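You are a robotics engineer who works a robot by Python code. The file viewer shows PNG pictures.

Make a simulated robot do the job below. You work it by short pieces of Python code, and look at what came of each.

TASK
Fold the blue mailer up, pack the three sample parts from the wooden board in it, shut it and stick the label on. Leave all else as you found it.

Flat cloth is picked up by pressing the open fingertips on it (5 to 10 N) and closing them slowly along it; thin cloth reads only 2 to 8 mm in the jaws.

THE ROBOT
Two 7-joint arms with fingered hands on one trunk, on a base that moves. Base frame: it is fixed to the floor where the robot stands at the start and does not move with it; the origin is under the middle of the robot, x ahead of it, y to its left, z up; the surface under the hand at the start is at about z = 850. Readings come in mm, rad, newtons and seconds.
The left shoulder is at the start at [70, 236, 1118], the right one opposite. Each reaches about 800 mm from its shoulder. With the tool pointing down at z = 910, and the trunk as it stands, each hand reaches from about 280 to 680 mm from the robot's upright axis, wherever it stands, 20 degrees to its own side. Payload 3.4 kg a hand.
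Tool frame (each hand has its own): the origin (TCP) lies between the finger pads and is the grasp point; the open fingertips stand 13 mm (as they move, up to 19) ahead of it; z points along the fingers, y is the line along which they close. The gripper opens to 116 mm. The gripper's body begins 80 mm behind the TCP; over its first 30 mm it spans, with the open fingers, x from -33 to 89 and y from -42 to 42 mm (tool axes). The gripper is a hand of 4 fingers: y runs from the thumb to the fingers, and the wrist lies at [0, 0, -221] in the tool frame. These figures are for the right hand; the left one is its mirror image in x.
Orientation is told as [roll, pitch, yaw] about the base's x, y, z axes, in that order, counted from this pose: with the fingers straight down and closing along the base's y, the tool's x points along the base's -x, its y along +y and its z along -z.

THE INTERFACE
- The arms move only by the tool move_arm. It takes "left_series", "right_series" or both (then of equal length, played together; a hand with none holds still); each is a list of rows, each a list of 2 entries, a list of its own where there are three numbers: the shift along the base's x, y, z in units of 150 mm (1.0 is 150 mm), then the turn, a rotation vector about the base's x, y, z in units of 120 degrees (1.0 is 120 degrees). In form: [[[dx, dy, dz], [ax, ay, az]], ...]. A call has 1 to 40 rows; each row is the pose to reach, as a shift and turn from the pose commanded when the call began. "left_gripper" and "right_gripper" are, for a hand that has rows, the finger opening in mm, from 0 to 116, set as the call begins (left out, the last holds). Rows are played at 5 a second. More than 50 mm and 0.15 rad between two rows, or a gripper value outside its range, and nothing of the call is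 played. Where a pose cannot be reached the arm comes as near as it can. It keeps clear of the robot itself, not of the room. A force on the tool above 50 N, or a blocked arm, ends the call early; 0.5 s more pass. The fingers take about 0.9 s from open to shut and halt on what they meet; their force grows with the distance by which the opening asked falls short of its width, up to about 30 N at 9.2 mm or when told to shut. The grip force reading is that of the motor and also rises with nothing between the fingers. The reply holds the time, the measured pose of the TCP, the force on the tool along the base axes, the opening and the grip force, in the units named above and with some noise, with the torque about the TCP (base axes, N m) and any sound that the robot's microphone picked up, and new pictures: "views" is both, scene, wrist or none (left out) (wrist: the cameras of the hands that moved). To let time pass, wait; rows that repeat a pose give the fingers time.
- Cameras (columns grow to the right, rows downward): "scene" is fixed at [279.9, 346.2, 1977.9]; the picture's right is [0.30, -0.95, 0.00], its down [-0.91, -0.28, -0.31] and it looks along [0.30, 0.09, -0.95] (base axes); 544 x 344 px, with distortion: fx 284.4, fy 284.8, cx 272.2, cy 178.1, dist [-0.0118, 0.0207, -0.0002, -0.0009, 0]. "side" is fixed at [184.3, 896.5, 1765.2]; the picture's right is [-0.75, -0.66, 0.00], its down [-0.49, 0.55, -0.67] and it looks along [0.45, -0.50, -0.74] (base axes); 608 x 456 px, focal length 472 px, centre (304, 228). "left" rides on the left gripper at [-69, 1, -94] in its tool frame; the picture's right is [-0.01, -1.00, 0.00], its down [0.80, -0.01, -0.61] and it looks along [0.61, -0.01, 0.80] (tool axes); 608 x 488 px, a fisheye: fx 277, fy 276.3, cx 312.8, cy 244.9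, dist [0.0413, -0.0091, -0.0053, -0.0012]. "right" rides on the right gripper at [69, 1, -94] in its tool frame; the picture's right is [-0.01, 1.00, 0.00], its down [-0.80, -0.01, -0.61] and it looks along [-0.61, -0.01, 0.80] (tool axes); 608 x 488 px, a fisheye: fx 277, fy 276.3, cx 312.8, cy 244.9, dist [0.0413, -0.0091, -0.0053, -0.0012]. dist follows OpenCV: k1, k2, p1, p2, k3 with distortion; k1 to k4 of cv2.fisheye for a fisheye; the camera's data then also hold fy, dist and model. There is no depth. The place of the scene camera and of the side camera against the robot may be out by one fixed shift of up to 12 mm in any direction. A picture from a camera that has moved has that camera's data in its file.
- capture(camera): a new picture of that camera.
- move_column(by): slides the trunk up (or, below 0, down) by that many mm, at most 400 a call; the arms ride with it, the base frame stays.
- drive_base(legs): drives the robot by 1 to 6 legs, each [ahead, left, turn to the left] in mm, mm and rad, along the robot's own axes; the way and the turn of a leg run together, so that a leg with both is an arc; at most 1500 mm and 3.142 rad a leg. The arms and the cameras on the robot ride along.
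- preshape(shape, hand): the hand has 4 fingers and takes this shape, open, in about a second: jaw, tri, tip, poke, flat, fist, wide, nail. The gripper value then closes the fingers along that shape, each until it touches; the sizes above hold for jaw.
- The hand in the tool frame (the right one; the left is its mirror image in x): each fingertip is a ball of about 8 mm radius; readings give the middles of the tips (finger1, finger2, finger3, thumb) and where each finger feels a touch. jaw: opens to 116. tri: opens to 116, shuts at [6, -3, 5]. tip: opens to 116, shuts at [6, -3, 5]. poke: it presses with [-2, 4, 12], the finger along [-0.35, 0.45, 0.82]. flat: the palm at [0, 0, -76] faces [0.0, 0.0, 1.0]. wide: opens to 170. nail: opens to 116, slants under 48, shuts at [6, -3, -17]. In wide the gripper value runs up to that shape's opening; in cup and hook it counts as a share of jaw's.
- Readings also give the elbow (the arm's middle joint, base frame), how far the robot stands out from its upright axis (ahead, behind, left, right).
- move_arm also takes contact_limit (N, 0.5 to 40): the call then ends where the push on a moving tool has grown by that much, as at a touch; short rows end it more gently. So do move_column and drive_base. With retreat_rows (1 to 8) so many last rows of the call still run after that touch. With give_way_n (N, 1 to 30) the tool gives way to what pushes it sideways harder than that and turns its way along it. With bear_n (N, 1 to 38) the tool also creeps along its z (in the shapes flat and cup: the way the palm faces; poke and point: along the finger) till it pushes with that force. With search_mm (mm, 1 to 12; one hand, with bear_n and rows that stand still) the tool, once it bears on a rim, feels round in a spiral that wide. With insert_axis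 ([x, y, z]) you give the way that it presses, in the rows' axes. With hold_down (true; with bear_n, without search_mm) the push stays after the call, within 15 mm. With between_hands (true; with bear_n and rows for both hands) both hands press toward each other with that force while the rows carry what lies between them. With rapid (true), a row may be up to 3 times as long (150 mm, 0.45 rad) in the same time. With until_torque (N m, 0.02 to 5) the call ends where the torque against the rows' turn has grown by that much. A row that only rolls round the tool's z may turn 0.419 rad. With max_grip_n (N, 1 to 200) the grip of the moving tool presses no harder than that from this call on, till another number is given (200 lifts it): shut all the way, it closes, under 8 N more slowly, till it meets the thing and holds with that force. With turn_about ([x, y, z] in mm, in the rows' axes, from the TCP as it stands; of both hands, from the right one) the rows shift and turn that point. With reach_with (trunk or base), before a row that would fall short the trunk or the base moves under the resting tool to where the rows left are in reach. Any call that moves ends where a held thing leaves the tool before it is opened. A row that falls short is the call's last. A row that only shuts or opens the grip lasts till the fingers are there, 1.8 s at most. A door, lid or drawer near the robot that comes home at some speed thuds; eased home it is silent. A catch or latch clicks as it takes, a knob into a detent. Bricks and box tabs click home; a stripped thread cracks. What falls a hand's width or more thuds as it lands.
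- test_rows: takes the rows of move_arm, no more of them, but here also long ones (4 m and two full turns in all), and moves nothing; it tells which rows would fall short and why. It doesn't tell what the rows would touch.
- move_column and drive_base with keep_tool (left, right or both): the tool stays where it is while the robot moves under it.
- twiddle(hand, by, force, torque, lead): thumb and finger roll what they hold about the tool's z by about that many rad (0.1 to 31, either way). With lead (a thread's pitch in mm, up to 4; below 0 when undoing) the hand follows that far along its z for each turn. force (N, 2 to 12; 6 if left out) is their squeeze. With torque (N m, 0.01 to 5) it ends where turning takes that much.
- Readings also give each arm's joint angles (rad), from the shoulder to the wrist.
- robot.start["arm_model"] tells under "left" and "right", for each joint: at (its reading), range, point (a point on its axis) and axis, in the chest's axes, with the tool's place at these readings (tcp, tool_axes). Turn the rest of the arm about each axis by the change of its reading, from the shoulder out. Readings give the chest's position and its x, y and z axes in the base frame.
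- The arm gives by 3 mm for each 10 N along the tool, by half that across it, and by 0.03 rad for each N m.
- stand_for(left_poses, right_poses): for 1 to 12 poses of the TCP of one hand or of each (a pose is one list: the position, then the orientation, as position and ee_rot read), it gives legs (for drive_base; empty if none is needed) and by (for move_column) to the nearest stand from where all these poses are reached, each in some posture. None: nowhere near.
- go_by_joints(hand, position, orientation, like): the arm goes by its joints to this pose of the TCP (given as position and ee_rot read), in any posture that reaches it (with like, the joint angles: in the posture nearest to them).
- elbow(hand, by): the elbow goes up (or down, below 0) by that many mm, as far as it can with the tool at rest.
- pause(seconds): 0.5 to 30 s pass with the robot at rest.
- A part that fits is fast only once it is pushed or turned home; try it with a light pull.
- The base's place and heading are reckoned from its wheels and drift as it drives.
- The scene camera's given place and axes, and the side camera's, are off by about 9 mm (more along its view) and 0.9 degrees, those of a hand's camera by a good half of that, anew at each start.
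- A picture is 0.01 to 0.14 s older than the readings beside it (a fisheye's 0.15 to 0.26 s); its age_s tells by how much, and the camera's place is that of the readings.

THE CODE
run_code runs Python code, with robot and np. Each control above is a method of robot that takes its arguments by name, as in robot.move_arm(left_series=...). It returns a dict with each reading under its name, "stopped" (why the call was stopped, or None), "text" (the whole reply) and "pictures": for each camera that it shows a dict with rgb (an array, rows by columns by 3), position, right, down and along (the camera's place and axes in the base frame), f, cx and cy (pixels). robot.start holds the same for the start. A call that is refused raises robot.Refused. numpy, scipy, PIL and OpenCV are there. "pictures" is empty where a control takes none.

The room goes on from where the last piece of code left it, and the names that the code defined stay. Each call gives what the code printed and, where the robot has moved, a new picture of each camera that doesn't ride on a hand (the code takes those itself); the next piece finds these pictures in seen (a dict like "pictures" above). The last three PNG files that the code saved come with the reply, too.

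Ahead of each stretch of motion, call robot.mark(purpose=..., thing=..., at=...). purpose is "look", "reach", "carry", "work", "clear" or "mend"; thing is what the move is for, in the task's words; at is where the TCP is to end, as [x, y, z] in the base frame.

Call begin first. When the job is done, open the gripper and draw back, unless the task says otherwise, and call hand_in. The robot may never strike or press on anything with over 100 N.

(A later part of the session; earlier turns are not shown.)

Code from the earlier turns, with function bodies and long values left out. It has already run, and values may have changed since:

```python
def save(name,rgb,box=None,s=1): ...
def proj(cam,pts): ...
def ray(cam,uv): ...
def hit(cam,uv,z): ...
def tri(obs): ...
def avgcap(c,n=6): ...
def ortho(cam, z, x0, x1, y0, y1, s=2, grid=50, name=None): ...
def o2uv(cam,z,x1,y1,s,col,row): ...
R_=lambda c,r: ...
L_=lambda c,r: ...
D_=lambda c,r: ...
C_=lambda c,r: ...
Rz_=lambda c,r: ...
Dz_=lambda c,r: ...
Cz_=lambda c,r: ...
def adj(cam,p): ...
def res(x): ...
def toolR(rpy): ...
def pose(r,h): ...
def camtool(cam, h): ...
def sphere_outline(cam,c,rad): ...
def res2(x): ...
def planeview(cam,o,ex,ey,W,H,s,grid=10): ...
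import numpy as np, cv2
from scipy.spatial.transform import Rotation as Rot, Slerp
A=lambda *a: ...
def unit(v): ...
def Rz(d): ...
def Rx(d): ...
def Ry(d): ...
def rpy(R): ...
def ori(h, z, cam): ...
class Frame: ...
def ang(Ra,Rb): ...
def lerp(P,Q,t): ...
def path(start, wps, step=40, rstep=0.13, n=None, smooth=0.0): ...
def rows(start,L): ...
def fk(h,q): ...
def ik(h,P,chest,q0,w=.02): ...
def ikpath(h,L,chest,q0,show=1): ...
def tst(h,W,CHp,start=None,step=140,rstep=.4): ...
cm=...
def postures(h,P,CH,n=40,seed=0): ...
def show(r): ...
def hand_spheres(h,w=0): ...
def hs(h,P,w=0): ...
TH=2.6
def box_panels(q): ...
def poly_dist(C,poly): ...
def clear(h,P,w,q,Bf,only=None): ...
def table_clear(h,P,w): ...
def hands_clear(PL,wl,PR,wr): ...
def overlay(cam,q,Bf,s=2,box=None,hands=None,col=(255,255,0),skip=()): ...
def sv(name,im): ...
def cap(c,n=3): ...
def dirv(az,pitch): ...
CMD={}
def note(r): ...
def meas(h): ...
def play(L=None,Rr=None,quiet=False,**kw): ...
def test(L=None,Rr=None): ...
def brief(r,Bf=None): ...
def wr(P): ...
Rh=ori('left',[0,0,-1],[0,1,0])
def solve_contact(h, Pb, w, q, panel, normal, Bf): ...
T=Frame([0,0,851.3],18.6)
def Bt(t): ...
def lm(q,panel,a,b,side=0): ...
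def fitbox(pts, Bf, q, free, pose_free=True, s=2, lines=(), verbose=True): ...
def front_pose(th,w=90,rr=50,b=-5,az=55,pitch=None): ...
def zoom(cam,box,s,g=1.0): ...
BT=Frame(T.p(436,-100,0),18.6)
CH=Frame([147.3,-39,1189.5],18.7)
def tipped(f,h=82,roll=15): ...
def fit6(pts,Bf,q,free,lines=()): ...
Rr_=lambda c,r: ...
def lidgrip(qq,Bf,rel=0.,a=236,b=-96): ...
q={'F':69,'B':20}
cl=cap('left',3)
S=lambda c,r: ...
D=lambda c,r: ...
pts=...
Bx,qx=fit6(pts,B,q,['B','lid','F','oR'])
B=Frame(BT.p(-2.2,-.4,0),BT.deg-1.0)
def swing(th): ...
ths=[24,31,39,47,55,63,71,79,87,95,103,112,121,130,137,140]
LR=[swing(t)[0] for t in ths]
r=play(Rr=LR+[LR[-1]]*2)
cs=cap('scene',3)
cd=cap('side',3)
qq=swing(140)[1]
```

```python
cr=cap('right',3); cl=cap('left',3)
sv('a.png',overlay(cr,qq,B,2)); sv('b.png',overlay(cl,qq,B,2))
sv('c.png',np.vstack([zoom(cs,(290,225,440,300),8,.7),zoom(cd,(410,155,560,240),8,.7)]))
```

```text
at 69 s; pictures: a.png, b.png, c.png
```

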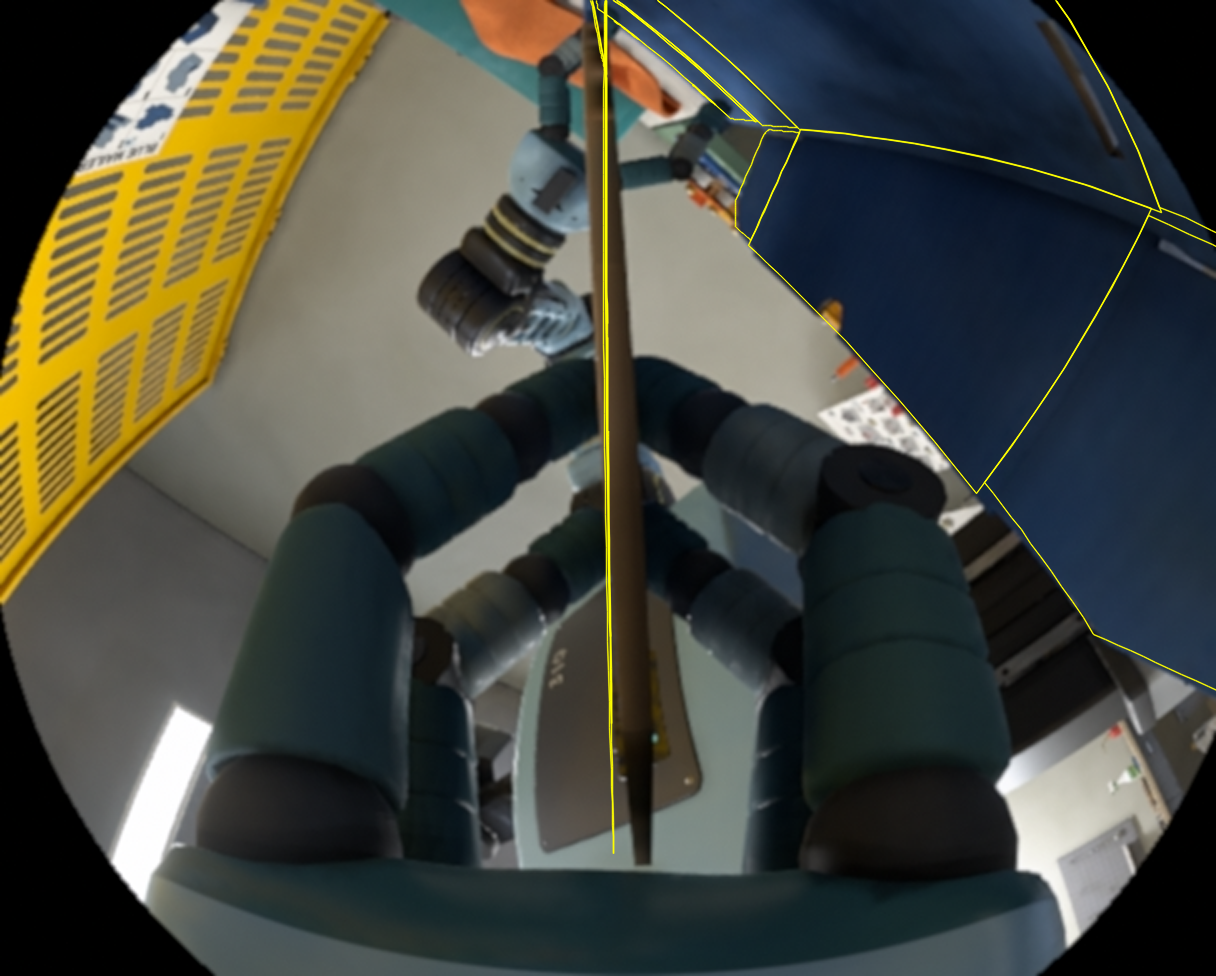

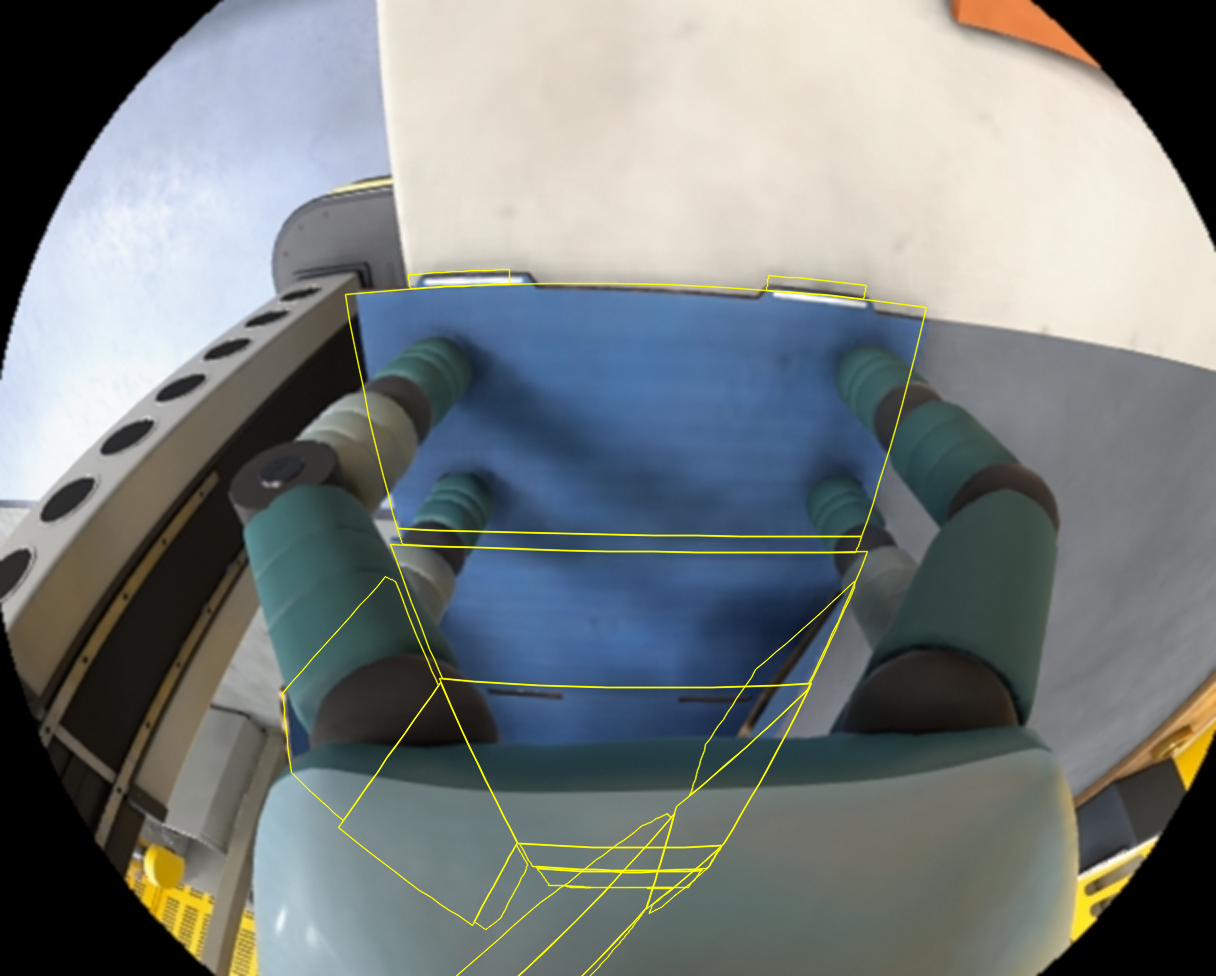

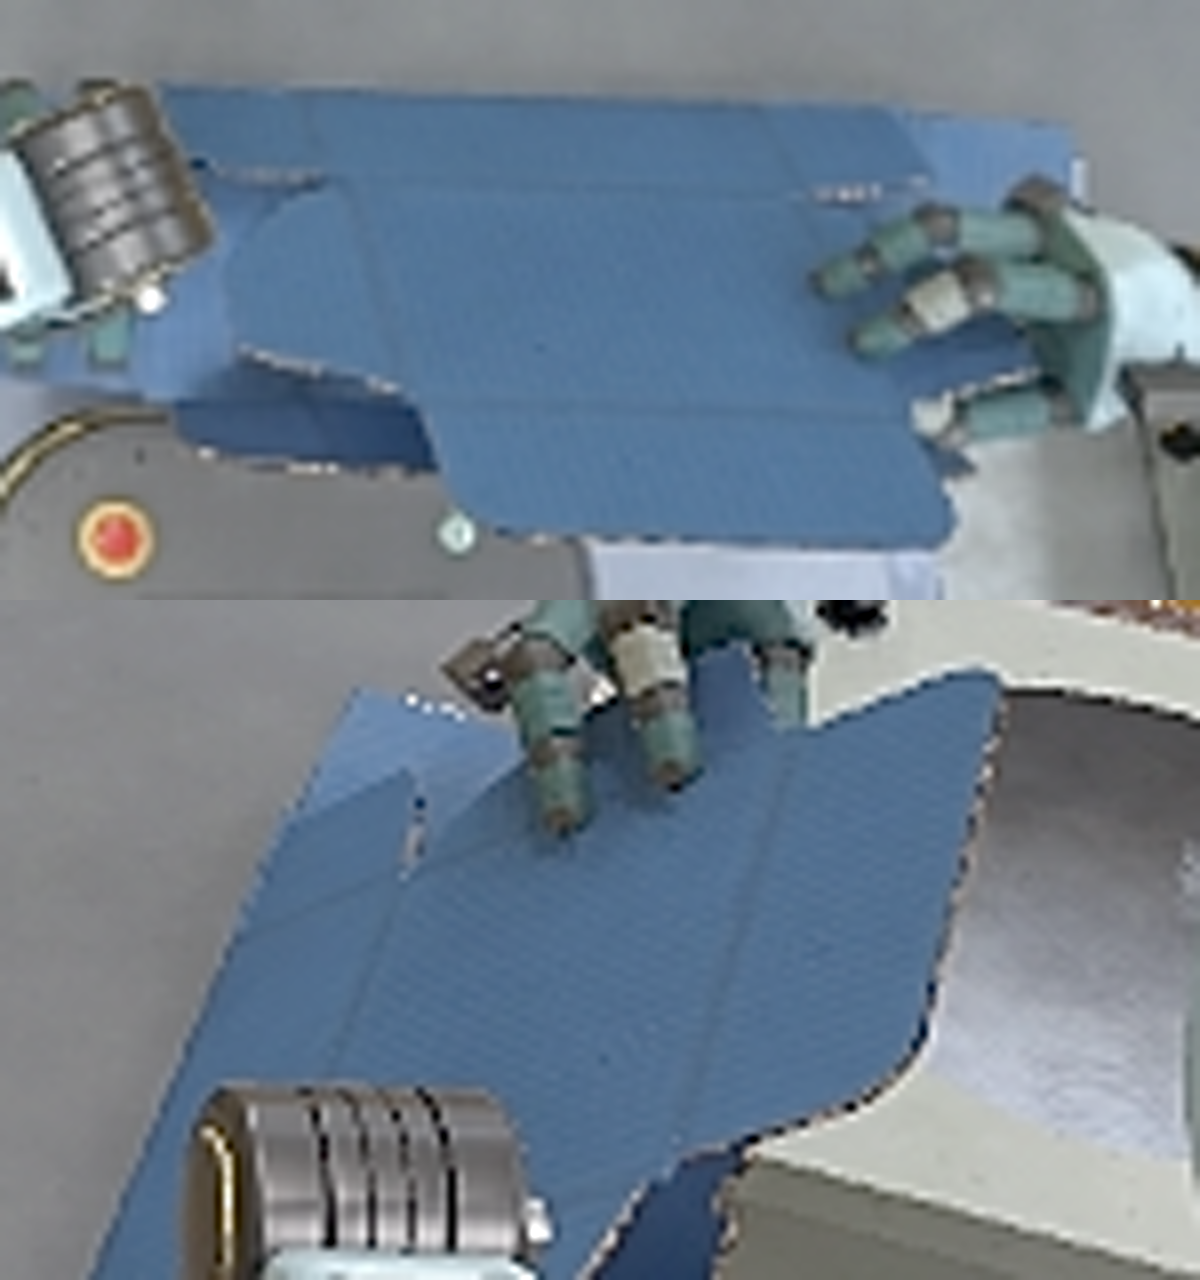

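```python
S=lambda c,r:(c,r,8,290,225); D=lambda c,r:(c,r-600,8,410,155)
pts=[(cs,S(305,91),'base',73.2,110.7),(cs,S(757,101),'base',73.2,-110.7),(cs,S(1071,123),'iR',65.5,-263.5),(cs,S(352,184),'lid',146,102.5),(cs,S(800,200),'lid',146,-102.5),(cs,S(418,402),'lid',285.2,97.5),(cs,S(236,345),'dL',256,166),(cs,S(178,438),'eFL',-126,177),
(cd,D(358,688),'iR',65.5,-263.5),(cd,D(234,944),'base',73.2,-110.7),(cd,D(403,880),'lid',146,-106),(cd,D(792,737),'lid',285.2,-100),(cd,D(676,1160),'lid',285.2,100),(cd,D(407,768),'eBR',126,-177),
(cr,(1118,156),'base',-52.4,-106.5,1),(cr,(1042,22),'base',-23.2,-106.5,1),(cr,(1160,241),'base',-73.2,-110.7),
(cl,(488,691),'base',-52.4,106.5,1),(cl,(561,697),'base',-23.2,106.5,1),(cl,(679,699),'base',23.2,106.5,1)]
Bn,qn=fitbox(pts,B,dict(qq),['B','lid','F'])
Bx,qx=fit6(pts,B,dict(qq),['B','lid','F'])
print(Bn.inv(meas('right')[0]), Bn.inv(lidgrip(qn,Bn,0,234.3,-95.5)[0]))
F=box_panels(qn,True)['lid']; print('grip in lid',F[1].T@(Bn.inv(meas('right')[0])-F[0]), np.degrees(Rot.from_matrix((lidgrip(qn,Bn,0)[1]).T@meas('right')[1]).as_rotvec()))
```

```text
shift [-5.9 -1.8 -1.9] T [ 427.9 -102.1    0. ] -2.9 {'B': 133.3, 'lid': -0.9, 'F': 70.8} res [1.  0.5 0.2 0.9 1.1 0.3 0.4 0.8 0.2 0.4 0.3 0.2 1.6 0.5 0.9 0.2 0.7 0.9 0.6 1.1] []
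pose [-6.  -1.8 -0.5 -0.3 -0.8 -1.9] {'B': 132.6, 'lid': -1.1, 'F': 71.6} res [1.  0.4 0.1 1.  1.1 0.2 0.3 0.6 0.3 0.4 0.4 0.2 1.7 0.3 0.5 0.1 0.8 0.2 0.2 0.8] []
[-33.787 -99.486 120.1  ] [ -36.322 -100.5    119.438]
grip in lid [233.079 -99.486  -2.318] [-3.328 -1.214  1.445]
at 69 s; pictures: none, as the robot has not moved
```

```python
B=Bn
def swing(th,lid=.5,rel=None):
    rel=np.interp(th,[70,125,148],[0,0,-11]) if rel is None else rel
    qq={'B':th,'lid':lid,'F':70}
    return lidgrip(qq,B,rel,234.3,-95),qq
print(B.inv(CMD['right'][0]))
for t in [135,140,143,146,149,152]:
    P,qq=swing(t); c=clear('right',P,0,qq,B); cL=clear('left',meas('left'),80,qq,B)
    print(t,B.inv(P[0]).round(),'table',table_clear('right',P,0)[0],{k:c[k] for k in ('F','eFR','dR','oR')},round(np.linalg.norm(wr(P)-CH.p(67,-238,0))),T.inv(B.p(lm(qq,'tuck',351,0))).round())
```

```text
[-30.023 -99.75  115.849]
135 [ -41. -100.  115.] table 51.3 {'F': (np.float64(38.7), 3), 'eFR': (np.float64(36.6), 3), 'dR': (np.float64(-3.9), 5), 'oR': (np.float64(50.7), 13)} 299 [304. -96. 196.]
140 [ -50. -100.  105.] table 49.7 {'F': (np.float64(26.5), 3), 'eFR': (np.float64(22.4), 3), 'dR': (np.float64(-4.7), 5), 'oR': (np.float64(49.1), 13)} 298 [287. -95. 178.]
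143 [ -55. -100.   98.] table 48.7 {'F': (np.float64(20.1), 3), 'eFR': (np.float64(13.8), 3), 'dR': (np.float64(-5.2), 5), 'oR': (np.float64(48.1), 13)} 296 [278. -95. 167.]
146 [ -60. -100.   91.] table 47.8 {'F': (np.float64(14.9), 3), 'eFR': (np.float64(5.3), 3), 'dR': (np.float64(-5.7), 5), 'oR': (np.float64(46.1), 3)} 295 [270. -94. 155.]
149 [ -65. -100.   84.] table 46.0 {'F': (np.float64(10.1), 4), 'eFR': (np.float64(-3.5), 3), 'dR': (np.float64(-6.1), 5), 'oR': (np.float64(39.7), 3)} 294 [262. -94. 143.]
152 [ -69. -100.   77.] table 42.5 {'F': (np.float64(4.0), 7), 'eFR': (np.float64(-10.9), 3), 'dR': (np.float64(-6.1), 5), 'oR': (np.float64(32.6), 3)} 295 [255. -93. 130.]
at 69 s; pictures: none, as the robot has not moved
```

```python
LR=[swing(t)[0] for t in (135,140,145,149,150.5,150.5,150.5)]
r=play(Rr=LR)
cs=cap('scene',3); cd=cap('side',3); qq=swing(150)[1]
sv('c.png',np.vstack([overlay(cs,qq,B,8,(290,225,440,310)),overlay(cd,qq,B,8,(410,155,560,250))]))
```

```text
t 70.8 stopped: None ['left_mean force: [0.05, -1.04, 29.32]', 'left_touch: [[-17.8, 53.6, 12.7], [19.4, 51.8, 12.4], [19.5, -54.2, 12.6], [-21.0, -54.4, 12.1]]', 'right_mean force: [4.59, 5.09, 5.33]', 'right_touch: [[18.2, 1.1, 3.1], [-18.4, 2.7, 4.1], [-17.6, 0.2, 3.5], [18.4, -3.7, 4.2]]', "right joints allow a turn about the tool's z of: [4.712, -1.92]"]
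  left box pos [  1.6 231.1  13.9] err [ 0.2 -3.4  9.9] 0.013 F [-0.6 -0.7 29.3] T [ 0.05 -0.01 -0.39] w 78.1 g 1.0
  right box pos [-65.9 -98.3  82.9] err [1.1 1.7 2.1] 0.022 F [6.3 3.3 4.7] T [ 0.1  -0.39 -0.19] w 0.0 g 29.6
at 72 s; pictures: scene, side, c.png
```

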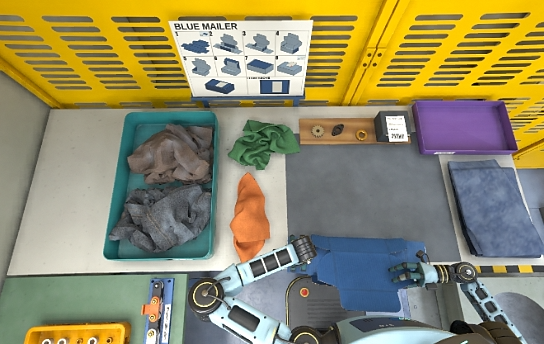

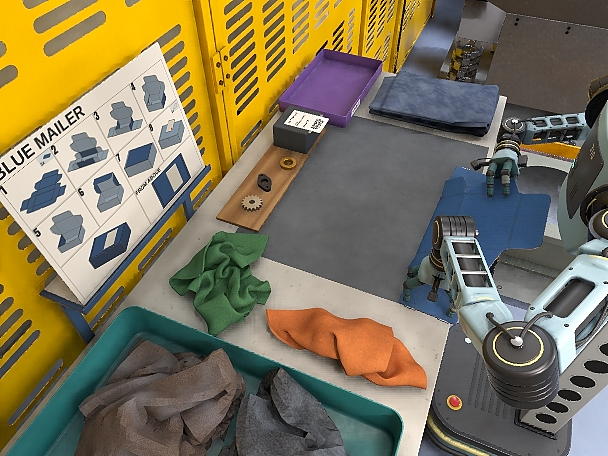

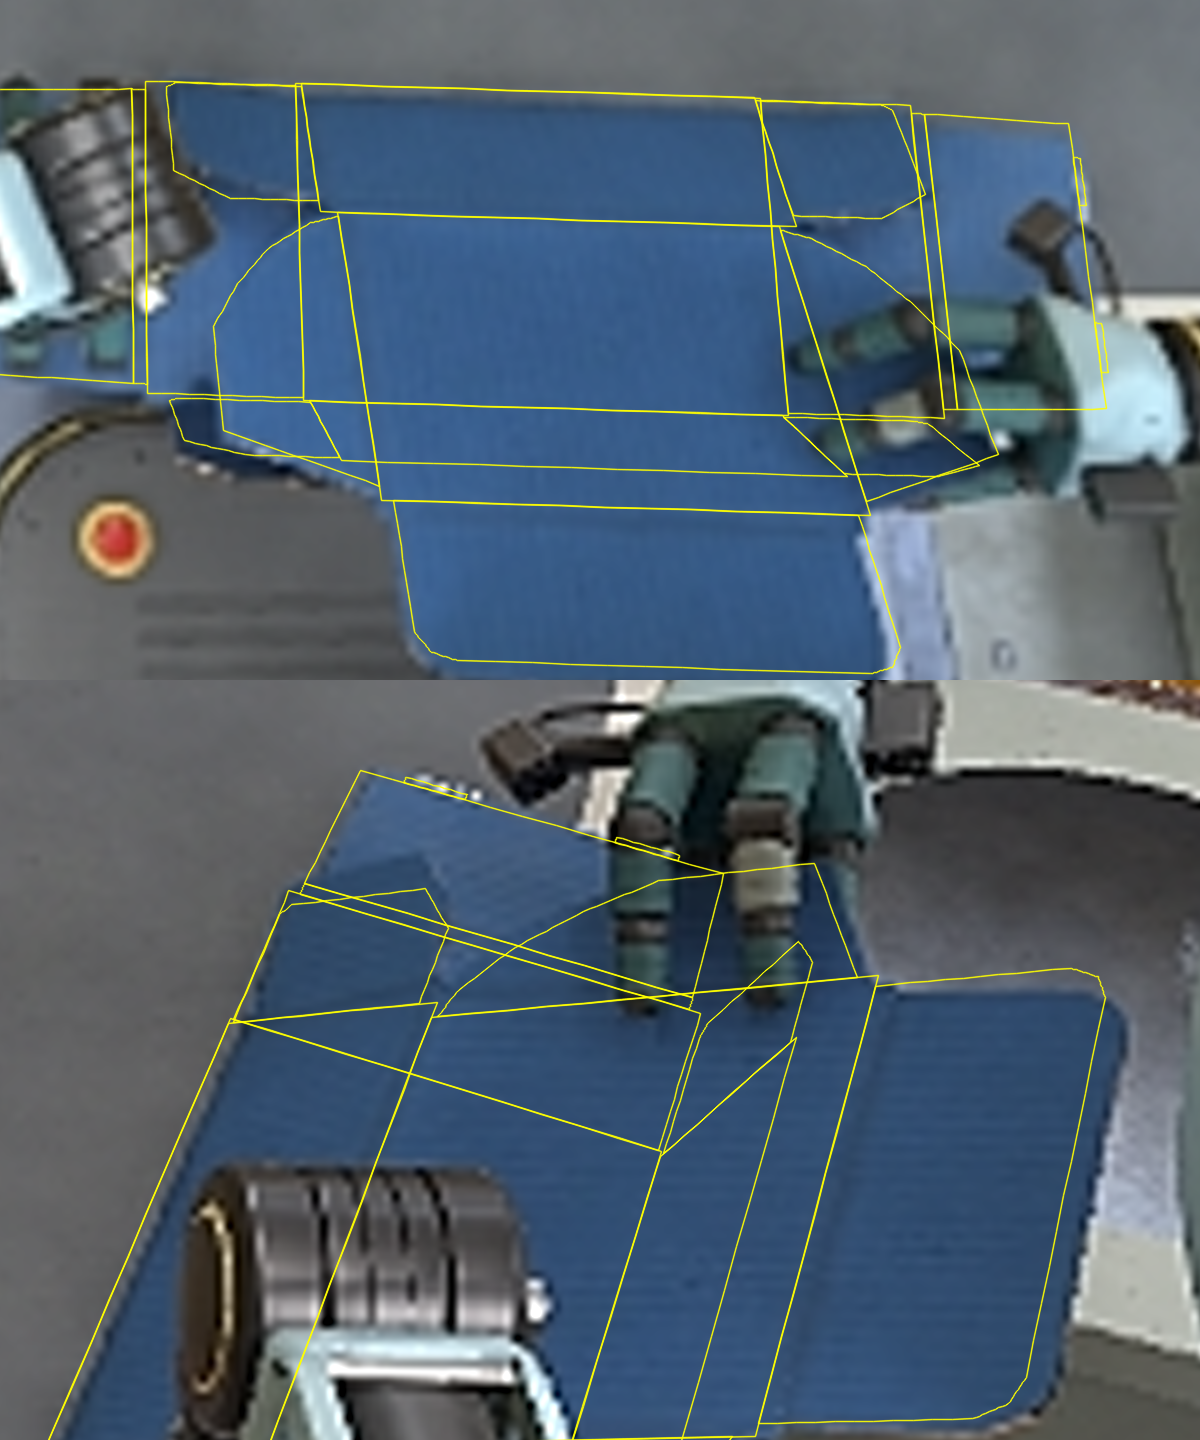

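```python
B=Frame(B.p(-3.5,0,0),B.deg)
LR=[swing(t,lid=1.5)[0] for t in (147,140,132,124,116,108,100,92,84,77,73,72)]
robot.mark(purpose='work',thing='let the back wall of the mailer spring back upright',at=LR[-1][0].tolist())
r=play(Rr=LR+[LR[-1]],right_gripper=9)
cs=cap('scene',3); cd=cap('side',3); cr=cap('right',3); qq={'B':72,'F':70}
sv('a.png',overlay(cr,qq,B,2))
sv('b.png',overlay(cs,qq,B,7,(280,175,450,300))); sv('c.png',overlay(cd,qq,B,5,(340,110,540,340)))
```

```text
Traceback (most recent call last):
  File "code50", line 5, in <module>
    r=play(Rr=LR+[LR[-1]],right_gripper=9)
Refused: row 3 steps farther than a row can; nothing moved
at 72 s; pictures: scene, side
```

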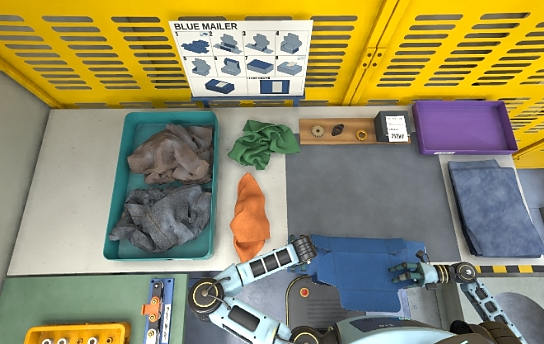

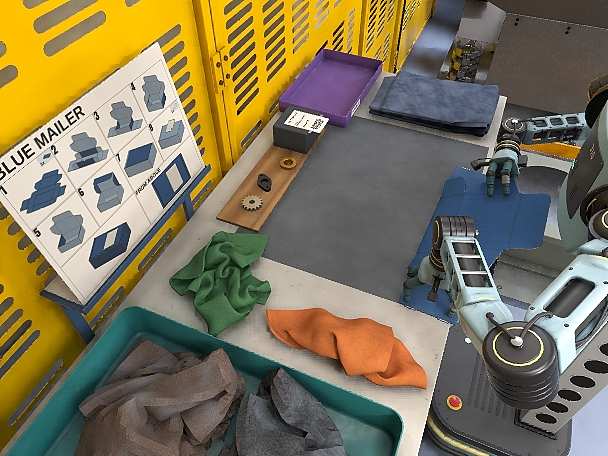

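```python
LR=path(CMD['right'],LR,40,.135)
r=play(Rr=LR+[LR[-1]],right_gripper=9)
cs=cap('scene',3); cd=cap('side',3); cr=cap('right',3); qq={'B':72,'F':70}
sv('a.png',overlay(cr,qq,B,2))
sv('b.png',overlay(cs,qq,B,7,(280,175,450,300))); sv('c.png',overlay(cd,qq,B,5,(340,110,540,340)))
```

```text
t 74.9 stopped: None ['left_touch: [[-17.8, 53.6, 11.4], [19.1, 53.0, 11.8], [18.7, -54.0, 11.9], [-20.4, -54.1, 11.6]]', "right joints allow a turn about the tool's z of: [3.142, -3.665]"]
  left box pos [  5.2 231.1  13.9] err [ 0.3 -3.4  9.9] 0.009 F [ 0.6  1.1 28.6] T [ 0.03 -0.04 -0.33] w 78.1 g 0.5
  right box pos [ 122.5 -101.1  157.4] err [ 1.7 -1.1  2.2] 0.007 F [-0.4  0.7  0.1] T [ 0.   -0.03  0.  ] w 8.8 g 0.1
at 75 s; pictures: scene, side, a.png, b.png, c.png
```

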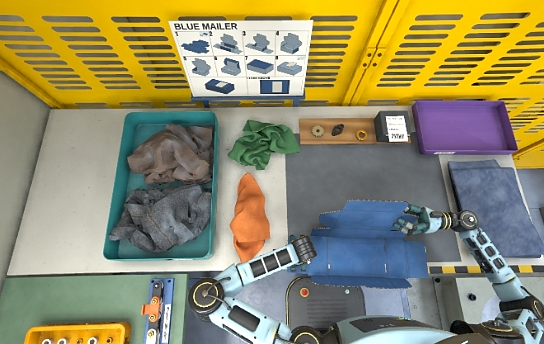

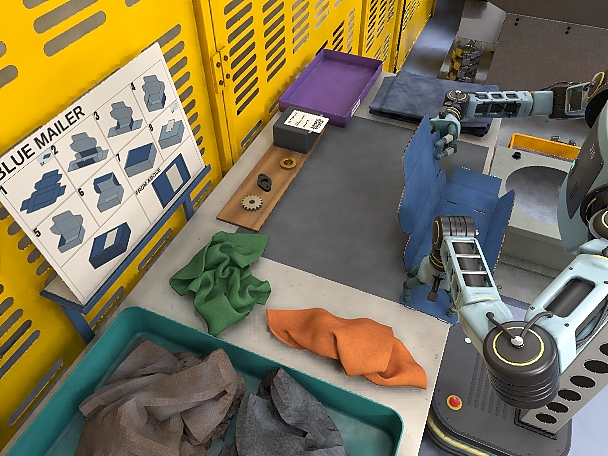

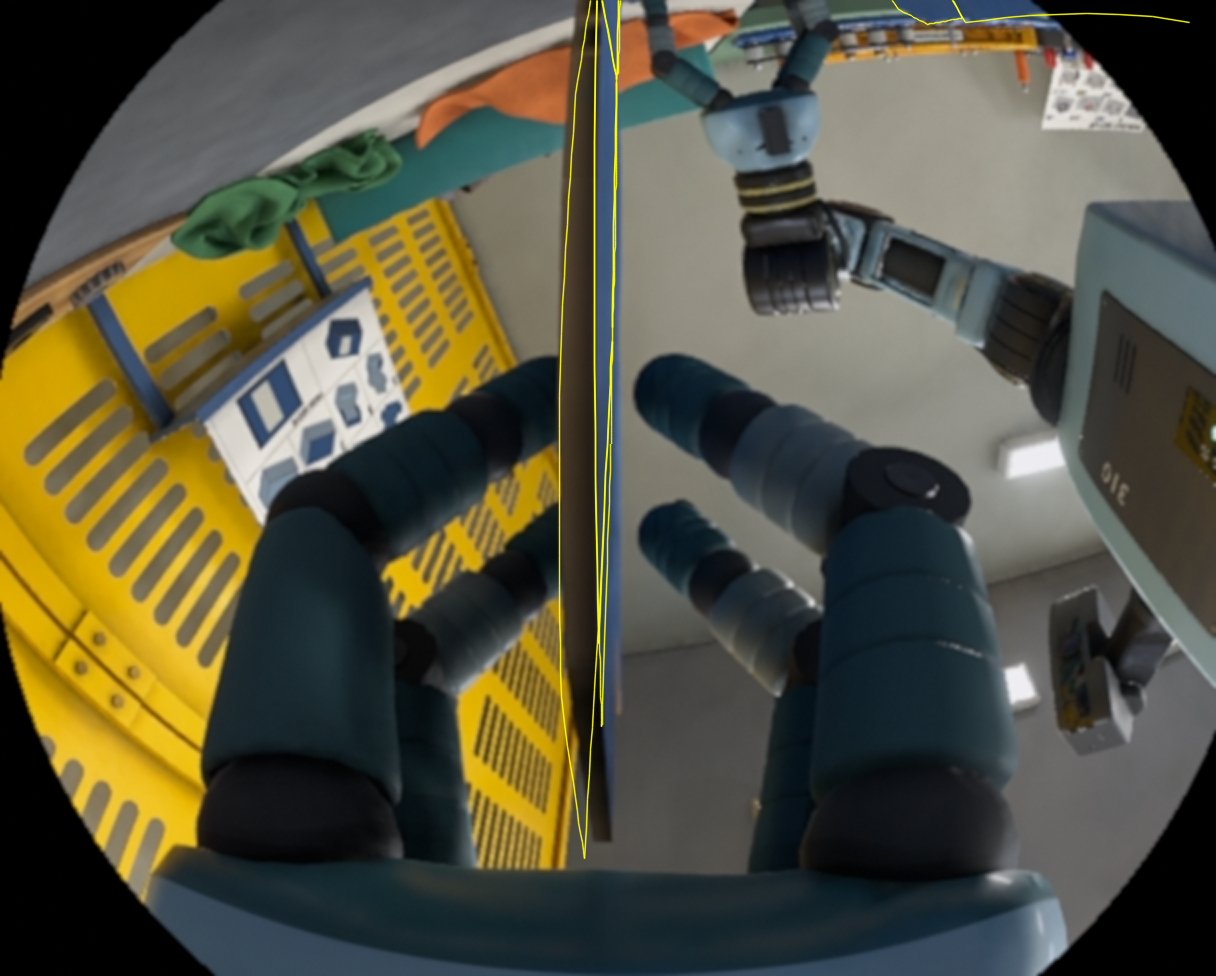

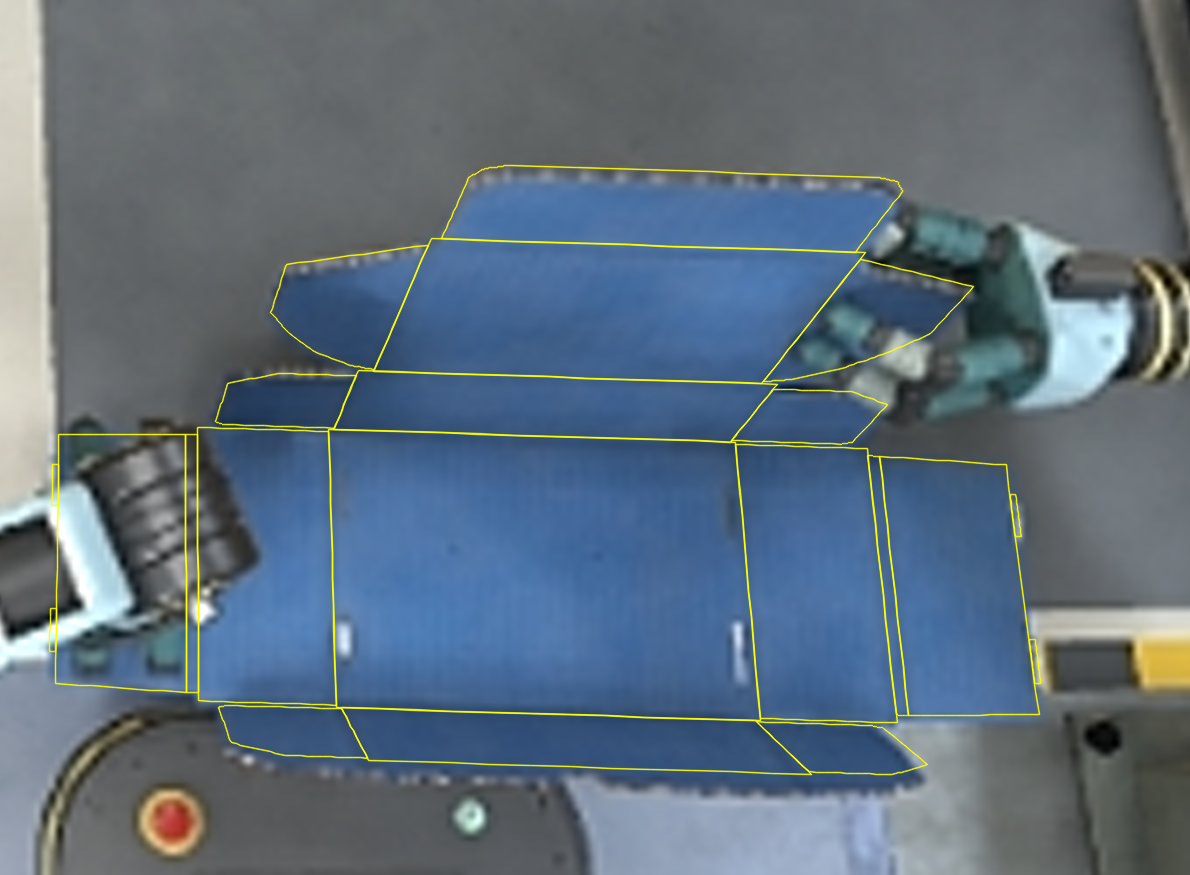

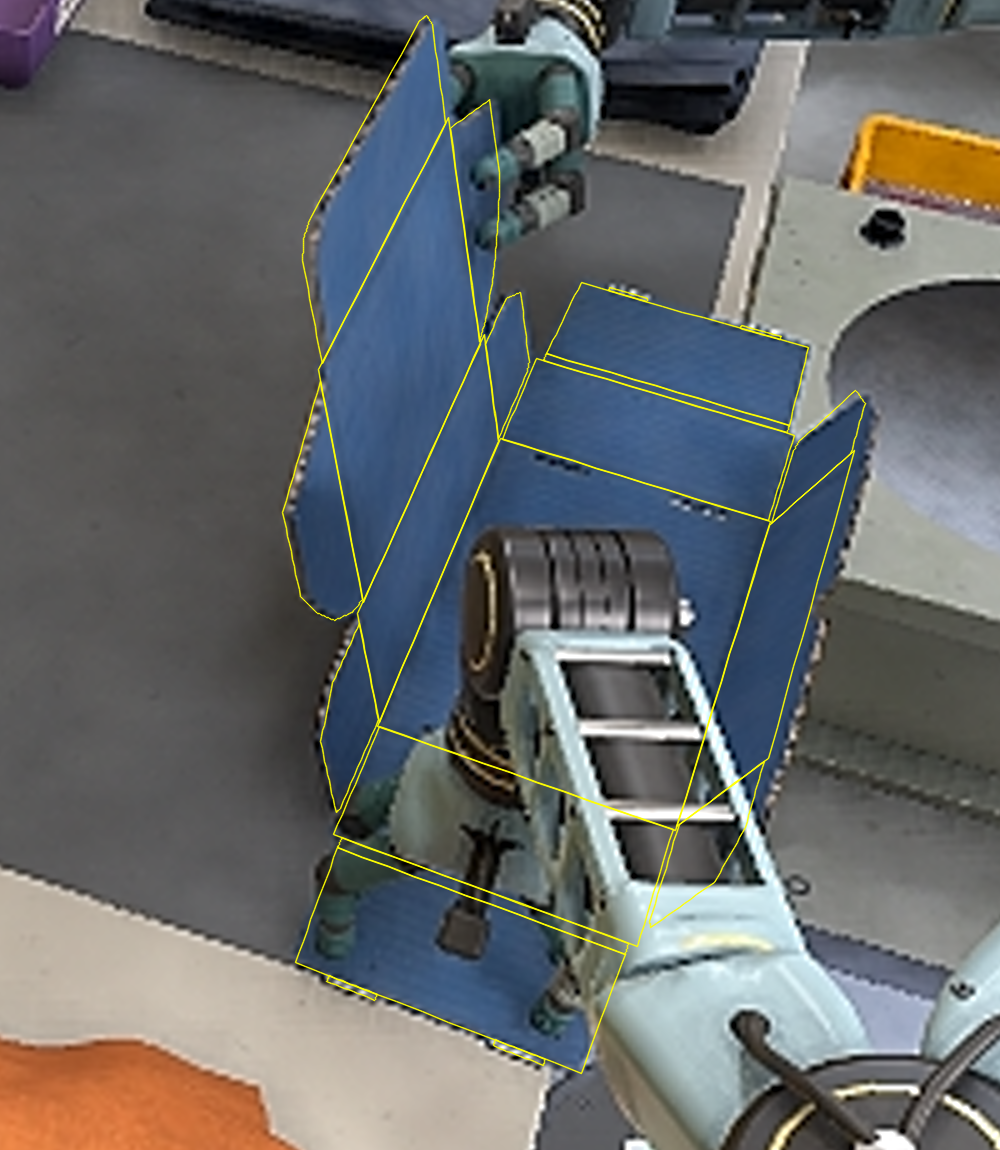

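```python
q={'B':72,'F':66}
def straddle(ai,w,tau=17,b=50,dz=0.):
    R=ori('left',dirv(180,90-tau),[0,1,0]); ys=np.sign(R[0,1])
    return B.P(A(ai,b,TH+9+dz)-R@A(0,ys*(w/2+8),5),R)
for ai in (-5,0,5,10,15):
    print(ai,[ (w,[round(clear('left',straddle(ai,w),w,{'F':f},B)['F'][0]) for f in (65,72,79,86)]) for w in (116,100,90)])
print(B.inv(wr(straddle(5,100))),clear('left',straddle(5,100),100,{'B':88},B)['lid'])
def ear_pose(side,which,e,lean,w=16,s=44,z=46,pitch=15,az=None):
    h='right' if side=='R' else 'left'; sg=-1 if side=='R' else 1; sa=1 if which=='B' else -1
    qq={which:lean,'e'+which+side:e}; F=box_panels(qq,True)['e'+which+side]
    n=-F[1][:,2]; n=unit(A(n[0],n[1],0)); c=F[0]+F[1]@A(sa*(73.2+36),sg*(110.7+s),0)
    R=ori(h,dirv(-sg*90 if az is None else az,pitch),[-1,0,0])
    off=np.interp(e,[0,60,110,135],[19,10,-12,-19])*sa
    P=(A(c[0]+off,c[1],z)-5*R[:,2],R)
    return solve_contact(h,P,w,qq,'e'+which+side,n,B)[0],qq
for which,lean in (('B',72),('F',79)):
    for e in (0,25,50,75,95,115,132):
        P,qq=ear_pose('R',which,e,lean); qa={'B':72,'F':79,'eBR':66 if which=='F' else 0}; qa.update(qq); c=clear('right',B.P(*P),16,qa,B)
        print(which,e,P[0].round(),{k:c[k] for k in ('eBR','eFR','dR','oR',which)},round(np.linalg.norm(wr(B.P(*P))-CH.p(67,-238,0))))
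```

```text
-5 [(116, [10, 15, 20, 22]), (100, [-3, 4, 10, 18]), (90, [-10, -3, 3, 11])]
0 [(116, [7, 11, 16, 20]), (100, [-8, 0, 6, 14]), (90, [-8, -7, -2, 6])]
5 [(116, [3, 7, 12, 18]), (100, [-9, -4, 2, 9]), (90, [-7, -9, -6, 1])]
10 [(116, [-2, 3, 8, 14]), (100, [-9, -8, -2, 4]), (90, [-8, -9, -9, -4])]
15 [(116, [-6, 1, 4, 11]), (100, [-7, -7, -5, 0]), (90, [-4, -9, -9, -8])]
[ 15.61   50.    244.682] (np.float64(15.9), 12)
B 0 [ 121. -160.   47.] {'eBR': (np.float64(-0.2), 7), 'eFR': (np.float64(136.8), 13), 'dR': (np.float64(17.9), 3), 'oR': (np.float64(24.1), 3), 'B': (np.float64(31.6), 7)} 436
B 25 [ 100. -164.   47.] {'eBR': (np.float64(-0.3), 7), 'eFR': (np.float64(122.7), 13), 'dR': (np.float64(23.2), 3), 'oR': (np.float64(12.7), 3), 'B': (np.float64(36.8), 7)} 422
B 50 [  77. -160.   47.] {'eBR': (np.float64(-0.0), 7), 'eFR': (np.float64(102.1), 13), 'dR': (np.float64(20.1), 3), 'oR': (np.float64(8.0), 3), 'B': (np.float64(31.0), 7)} 402
B 75 [  52. -144.   47.] {'eBR': (np.float64(-0.2), 7), 'eFR': (np.float64(74.3), 13), 'dR': (np.float64(26.7), 7), 'oR': (np.float64(4.5), 3), 'B': (np.float64(23.1), 7)} 379
B 95 [  36. -126.   47.] {'eBR': (np.float64(-0.2), 7), 'eFR': (np.float64(50.8), 13), 'dR': (np.float64(35.1), 3), 'oR': (np.float64(4.5), 3), 'B': (np.float64(20.6), 7)} 362
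B 115 [  28. -109.   47.] {'eBR': (np.float64(-0.1), 7), 'eFR': (np.float64(34.3), 13), 'dR': (np.float64(40.3), 4), 'oR': (np.float64(4.5), 3), 'B': (np.float64(25.1), 7)} 351
B 132 [ 29. -94.  47.] {'eBR': (np.float64(-0.1), 7), 'eFR': (np.float64(27.3), 13), 'dR': (np.float64(38.1), 4), 'oR': (np.float64(4.5), 3), 'B': (np.float64(22.8), 4)} 348
F 0 [-114. -160.   47.] {'eBR': (np.float64(104.5), 7), 'eFR': (np.float64(-0.5), 6), 'dR': (np.float64(186.5), 7), 'oR': (np.float64(17.9), 3), 'F': (np.float64(31.7), 7)} 293
F 25 [ -93. -163.   47.] {'eBR': (np.float64(85.6), 7), 'eFR': (np.float64(-0.3), 7), 'dR': (np.float64(167.4), 7), 'oR': (np.float64(10.1), 3), 'F': (np.float64(35.4), 7)} 302
F 50 [ -71. -159.   47.] {'eBR': (np.float64(62.9), 7), 'eFR': (np.float64(-0.1), 7), 'dR': (np.float64(144.6), 7), 'oR': (np.float64(7.5), 3), 'F': (np.float64(30.2), 7)} 310
F 75 [ -46. -144.   47.] {'eBR': (np.float64(35.9), 7), 'eFR': (np.float64(-0.1), 7), 'dR': (np.float64(117.9), 7), 'oR': (np.float64(4.5), 3), 'F': (np.float64(22.0), 7)} 317
F 95 [ -30. -126.   47.] {'eBR': (np.float64(20.2), 6), 'eFR': (np.float64(-0.3), 7), 'dR': (np.float64(99.9), 7), 'oR': (np.float64(4.5), 3), 'F': (np.float64(22.9), 7)} 319
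F 115 [ -22. -110.   47.] {'eBR': (np.float64(8.6), 4), 'eFR': (np.float64(-0.0), 7), 'dR': (np.float64(89.3), 4), 'oR': (np.float64(4.5), 3), 'F': (np.float64(28.2), 7)} 319
F 132 [-23. -94.  47.] {'eBR': (np.float64(10.3), 3), 'eFR': (np.float64(-0.1), 7), 'dR': (np.float64(89.2), 4), 'oR': (np.float64(4.5), 3), 'F': (np.float64(26.1), 4)} 314
at 75 s; pictures: none, as the robot has not moved
```

```python
CMD['right']=(CMD['right'][0]+B.R@A(1.3,-.8,1.7),CMD['right'][1])
cur=B.I(CMD['right']); Re=ori('right',dirv(90,15),cm)
out=B.P(cur[0]+A(0,-88,0),cur[1])
LR=path(CMD['right'],[out],30)+path(out,[B.P([140,-205,115],lerp((0,cur[1]),(0,Re),.5)[1]),B.P([138,-190,62],Re),B.P([136,-163,48],Re)],30,.14,smooth=.45)
print([min(clear('right',P,18,q,B).values())[0] for P in LR],[table_clear('right',P,18)[0] for P in LR]); test(Rr=LR)
robot.mark(purpose='reach',thing='right back ear of the mailer',at=LR[-1][0].tolist())
r=play(Rr=LR,right_gripper=18)
CMD['left']=(CMD['left'][0]+B.R@A(.2,-2,0),CMD['left'][1])
c0=B.I(CMD['left'])
W=[B.P(c0[0]+A(0,0,26),c0[1]),straddle(-6,116,b=228,dz=12),straddle(-6,116,b=60,dz=10),straddle(2,116,dz=3)]
LL=path(CMD['left'],W,34,.1,smooth=.3)+[straddle(3,116,dz=d) for d in (-4,-10,-10,-10)]
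print([min(clear('left',P,116,q,B,only=('F','eFL','eBL','B','dL')).values())[0] for P in LL],[round(np.linalg.norm(wr(P)-CH.p(67,234,0))) for P in LL]); test(L=LL)
cs=cap('scene',3); cd=cap('side',3); cr=cap('right',3)
sv('a.png',overlay(cr,q,B,2)); sv('b.png',overlay(cs,q,B,7,(280,175,450,300))); sv('c.png',overlay(cd,q,B,5,(340,110,540,340)))
```

```text
[np.float64(4.6), np.float64(5.1), np.float64(13.9), np.float64(13.5), np.float64(14.0), np.float64(18.2), np.float64(21.2), np.float64(23.6), np.float64(26.0), np.float64(27.8), np.float64(28.2), np.float64(22.9), np.float64(14.0)] [np.float64(67.9), np.float64(67.9), np.float64(67.9), np.float64(65.1), np.float64(63.8), np.float64(63.7), np.float64(64.4), np.float64(61.1), np.float64(51.1), np.float64(41.3), np.float64(31.9), np.float64(21.4), np.float64(7.1)]
13 rows: every row is in reach
t 78.7 stopped: None ['left_touch: [[-17.4, 53.4, 13.0], [19.3, 53.1, 11.8], [19.0, -54.1, 12.6], [-20.0, -53.7, 11.4]]', "right joints allow a turn about the tool's z of: [1.745, -4.538]"]
  left box pos [  5.2 231.1  13.9] err [ 0.3 -3.4  9.9] 0.007 F [-0.3  0.5 29.4] T [ 0.01 -0.01 -0.29] w 78.2 g 0.8
  right box pos [ 133.9 -163.4   46.7] err [-2.1 -0.4 -1.3] 0.009 F [ 1.5 -0.6 -0.4] T [-0.04 -0.02  0.  ] w 19.1 g 0.2
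[np.float64(27.1), np.float64(23.1), np.float64(27.9), np.float64(28.7), np.float64(20.6), np.float64(20.4), np.float64(18.4), np.float64(17.7), np.float64(7.9), np.float64(2.4), np.float64(-1.5), np.float64(-1.5), np.float64(-1.5)] [262, 258, 255, 255, 261, 271, 284, 301, 325, 327, 329, 329, 329]
13 rows: every row is in reach
at 79 s; pictures: scene, side, a.png, b.png, c.png
```

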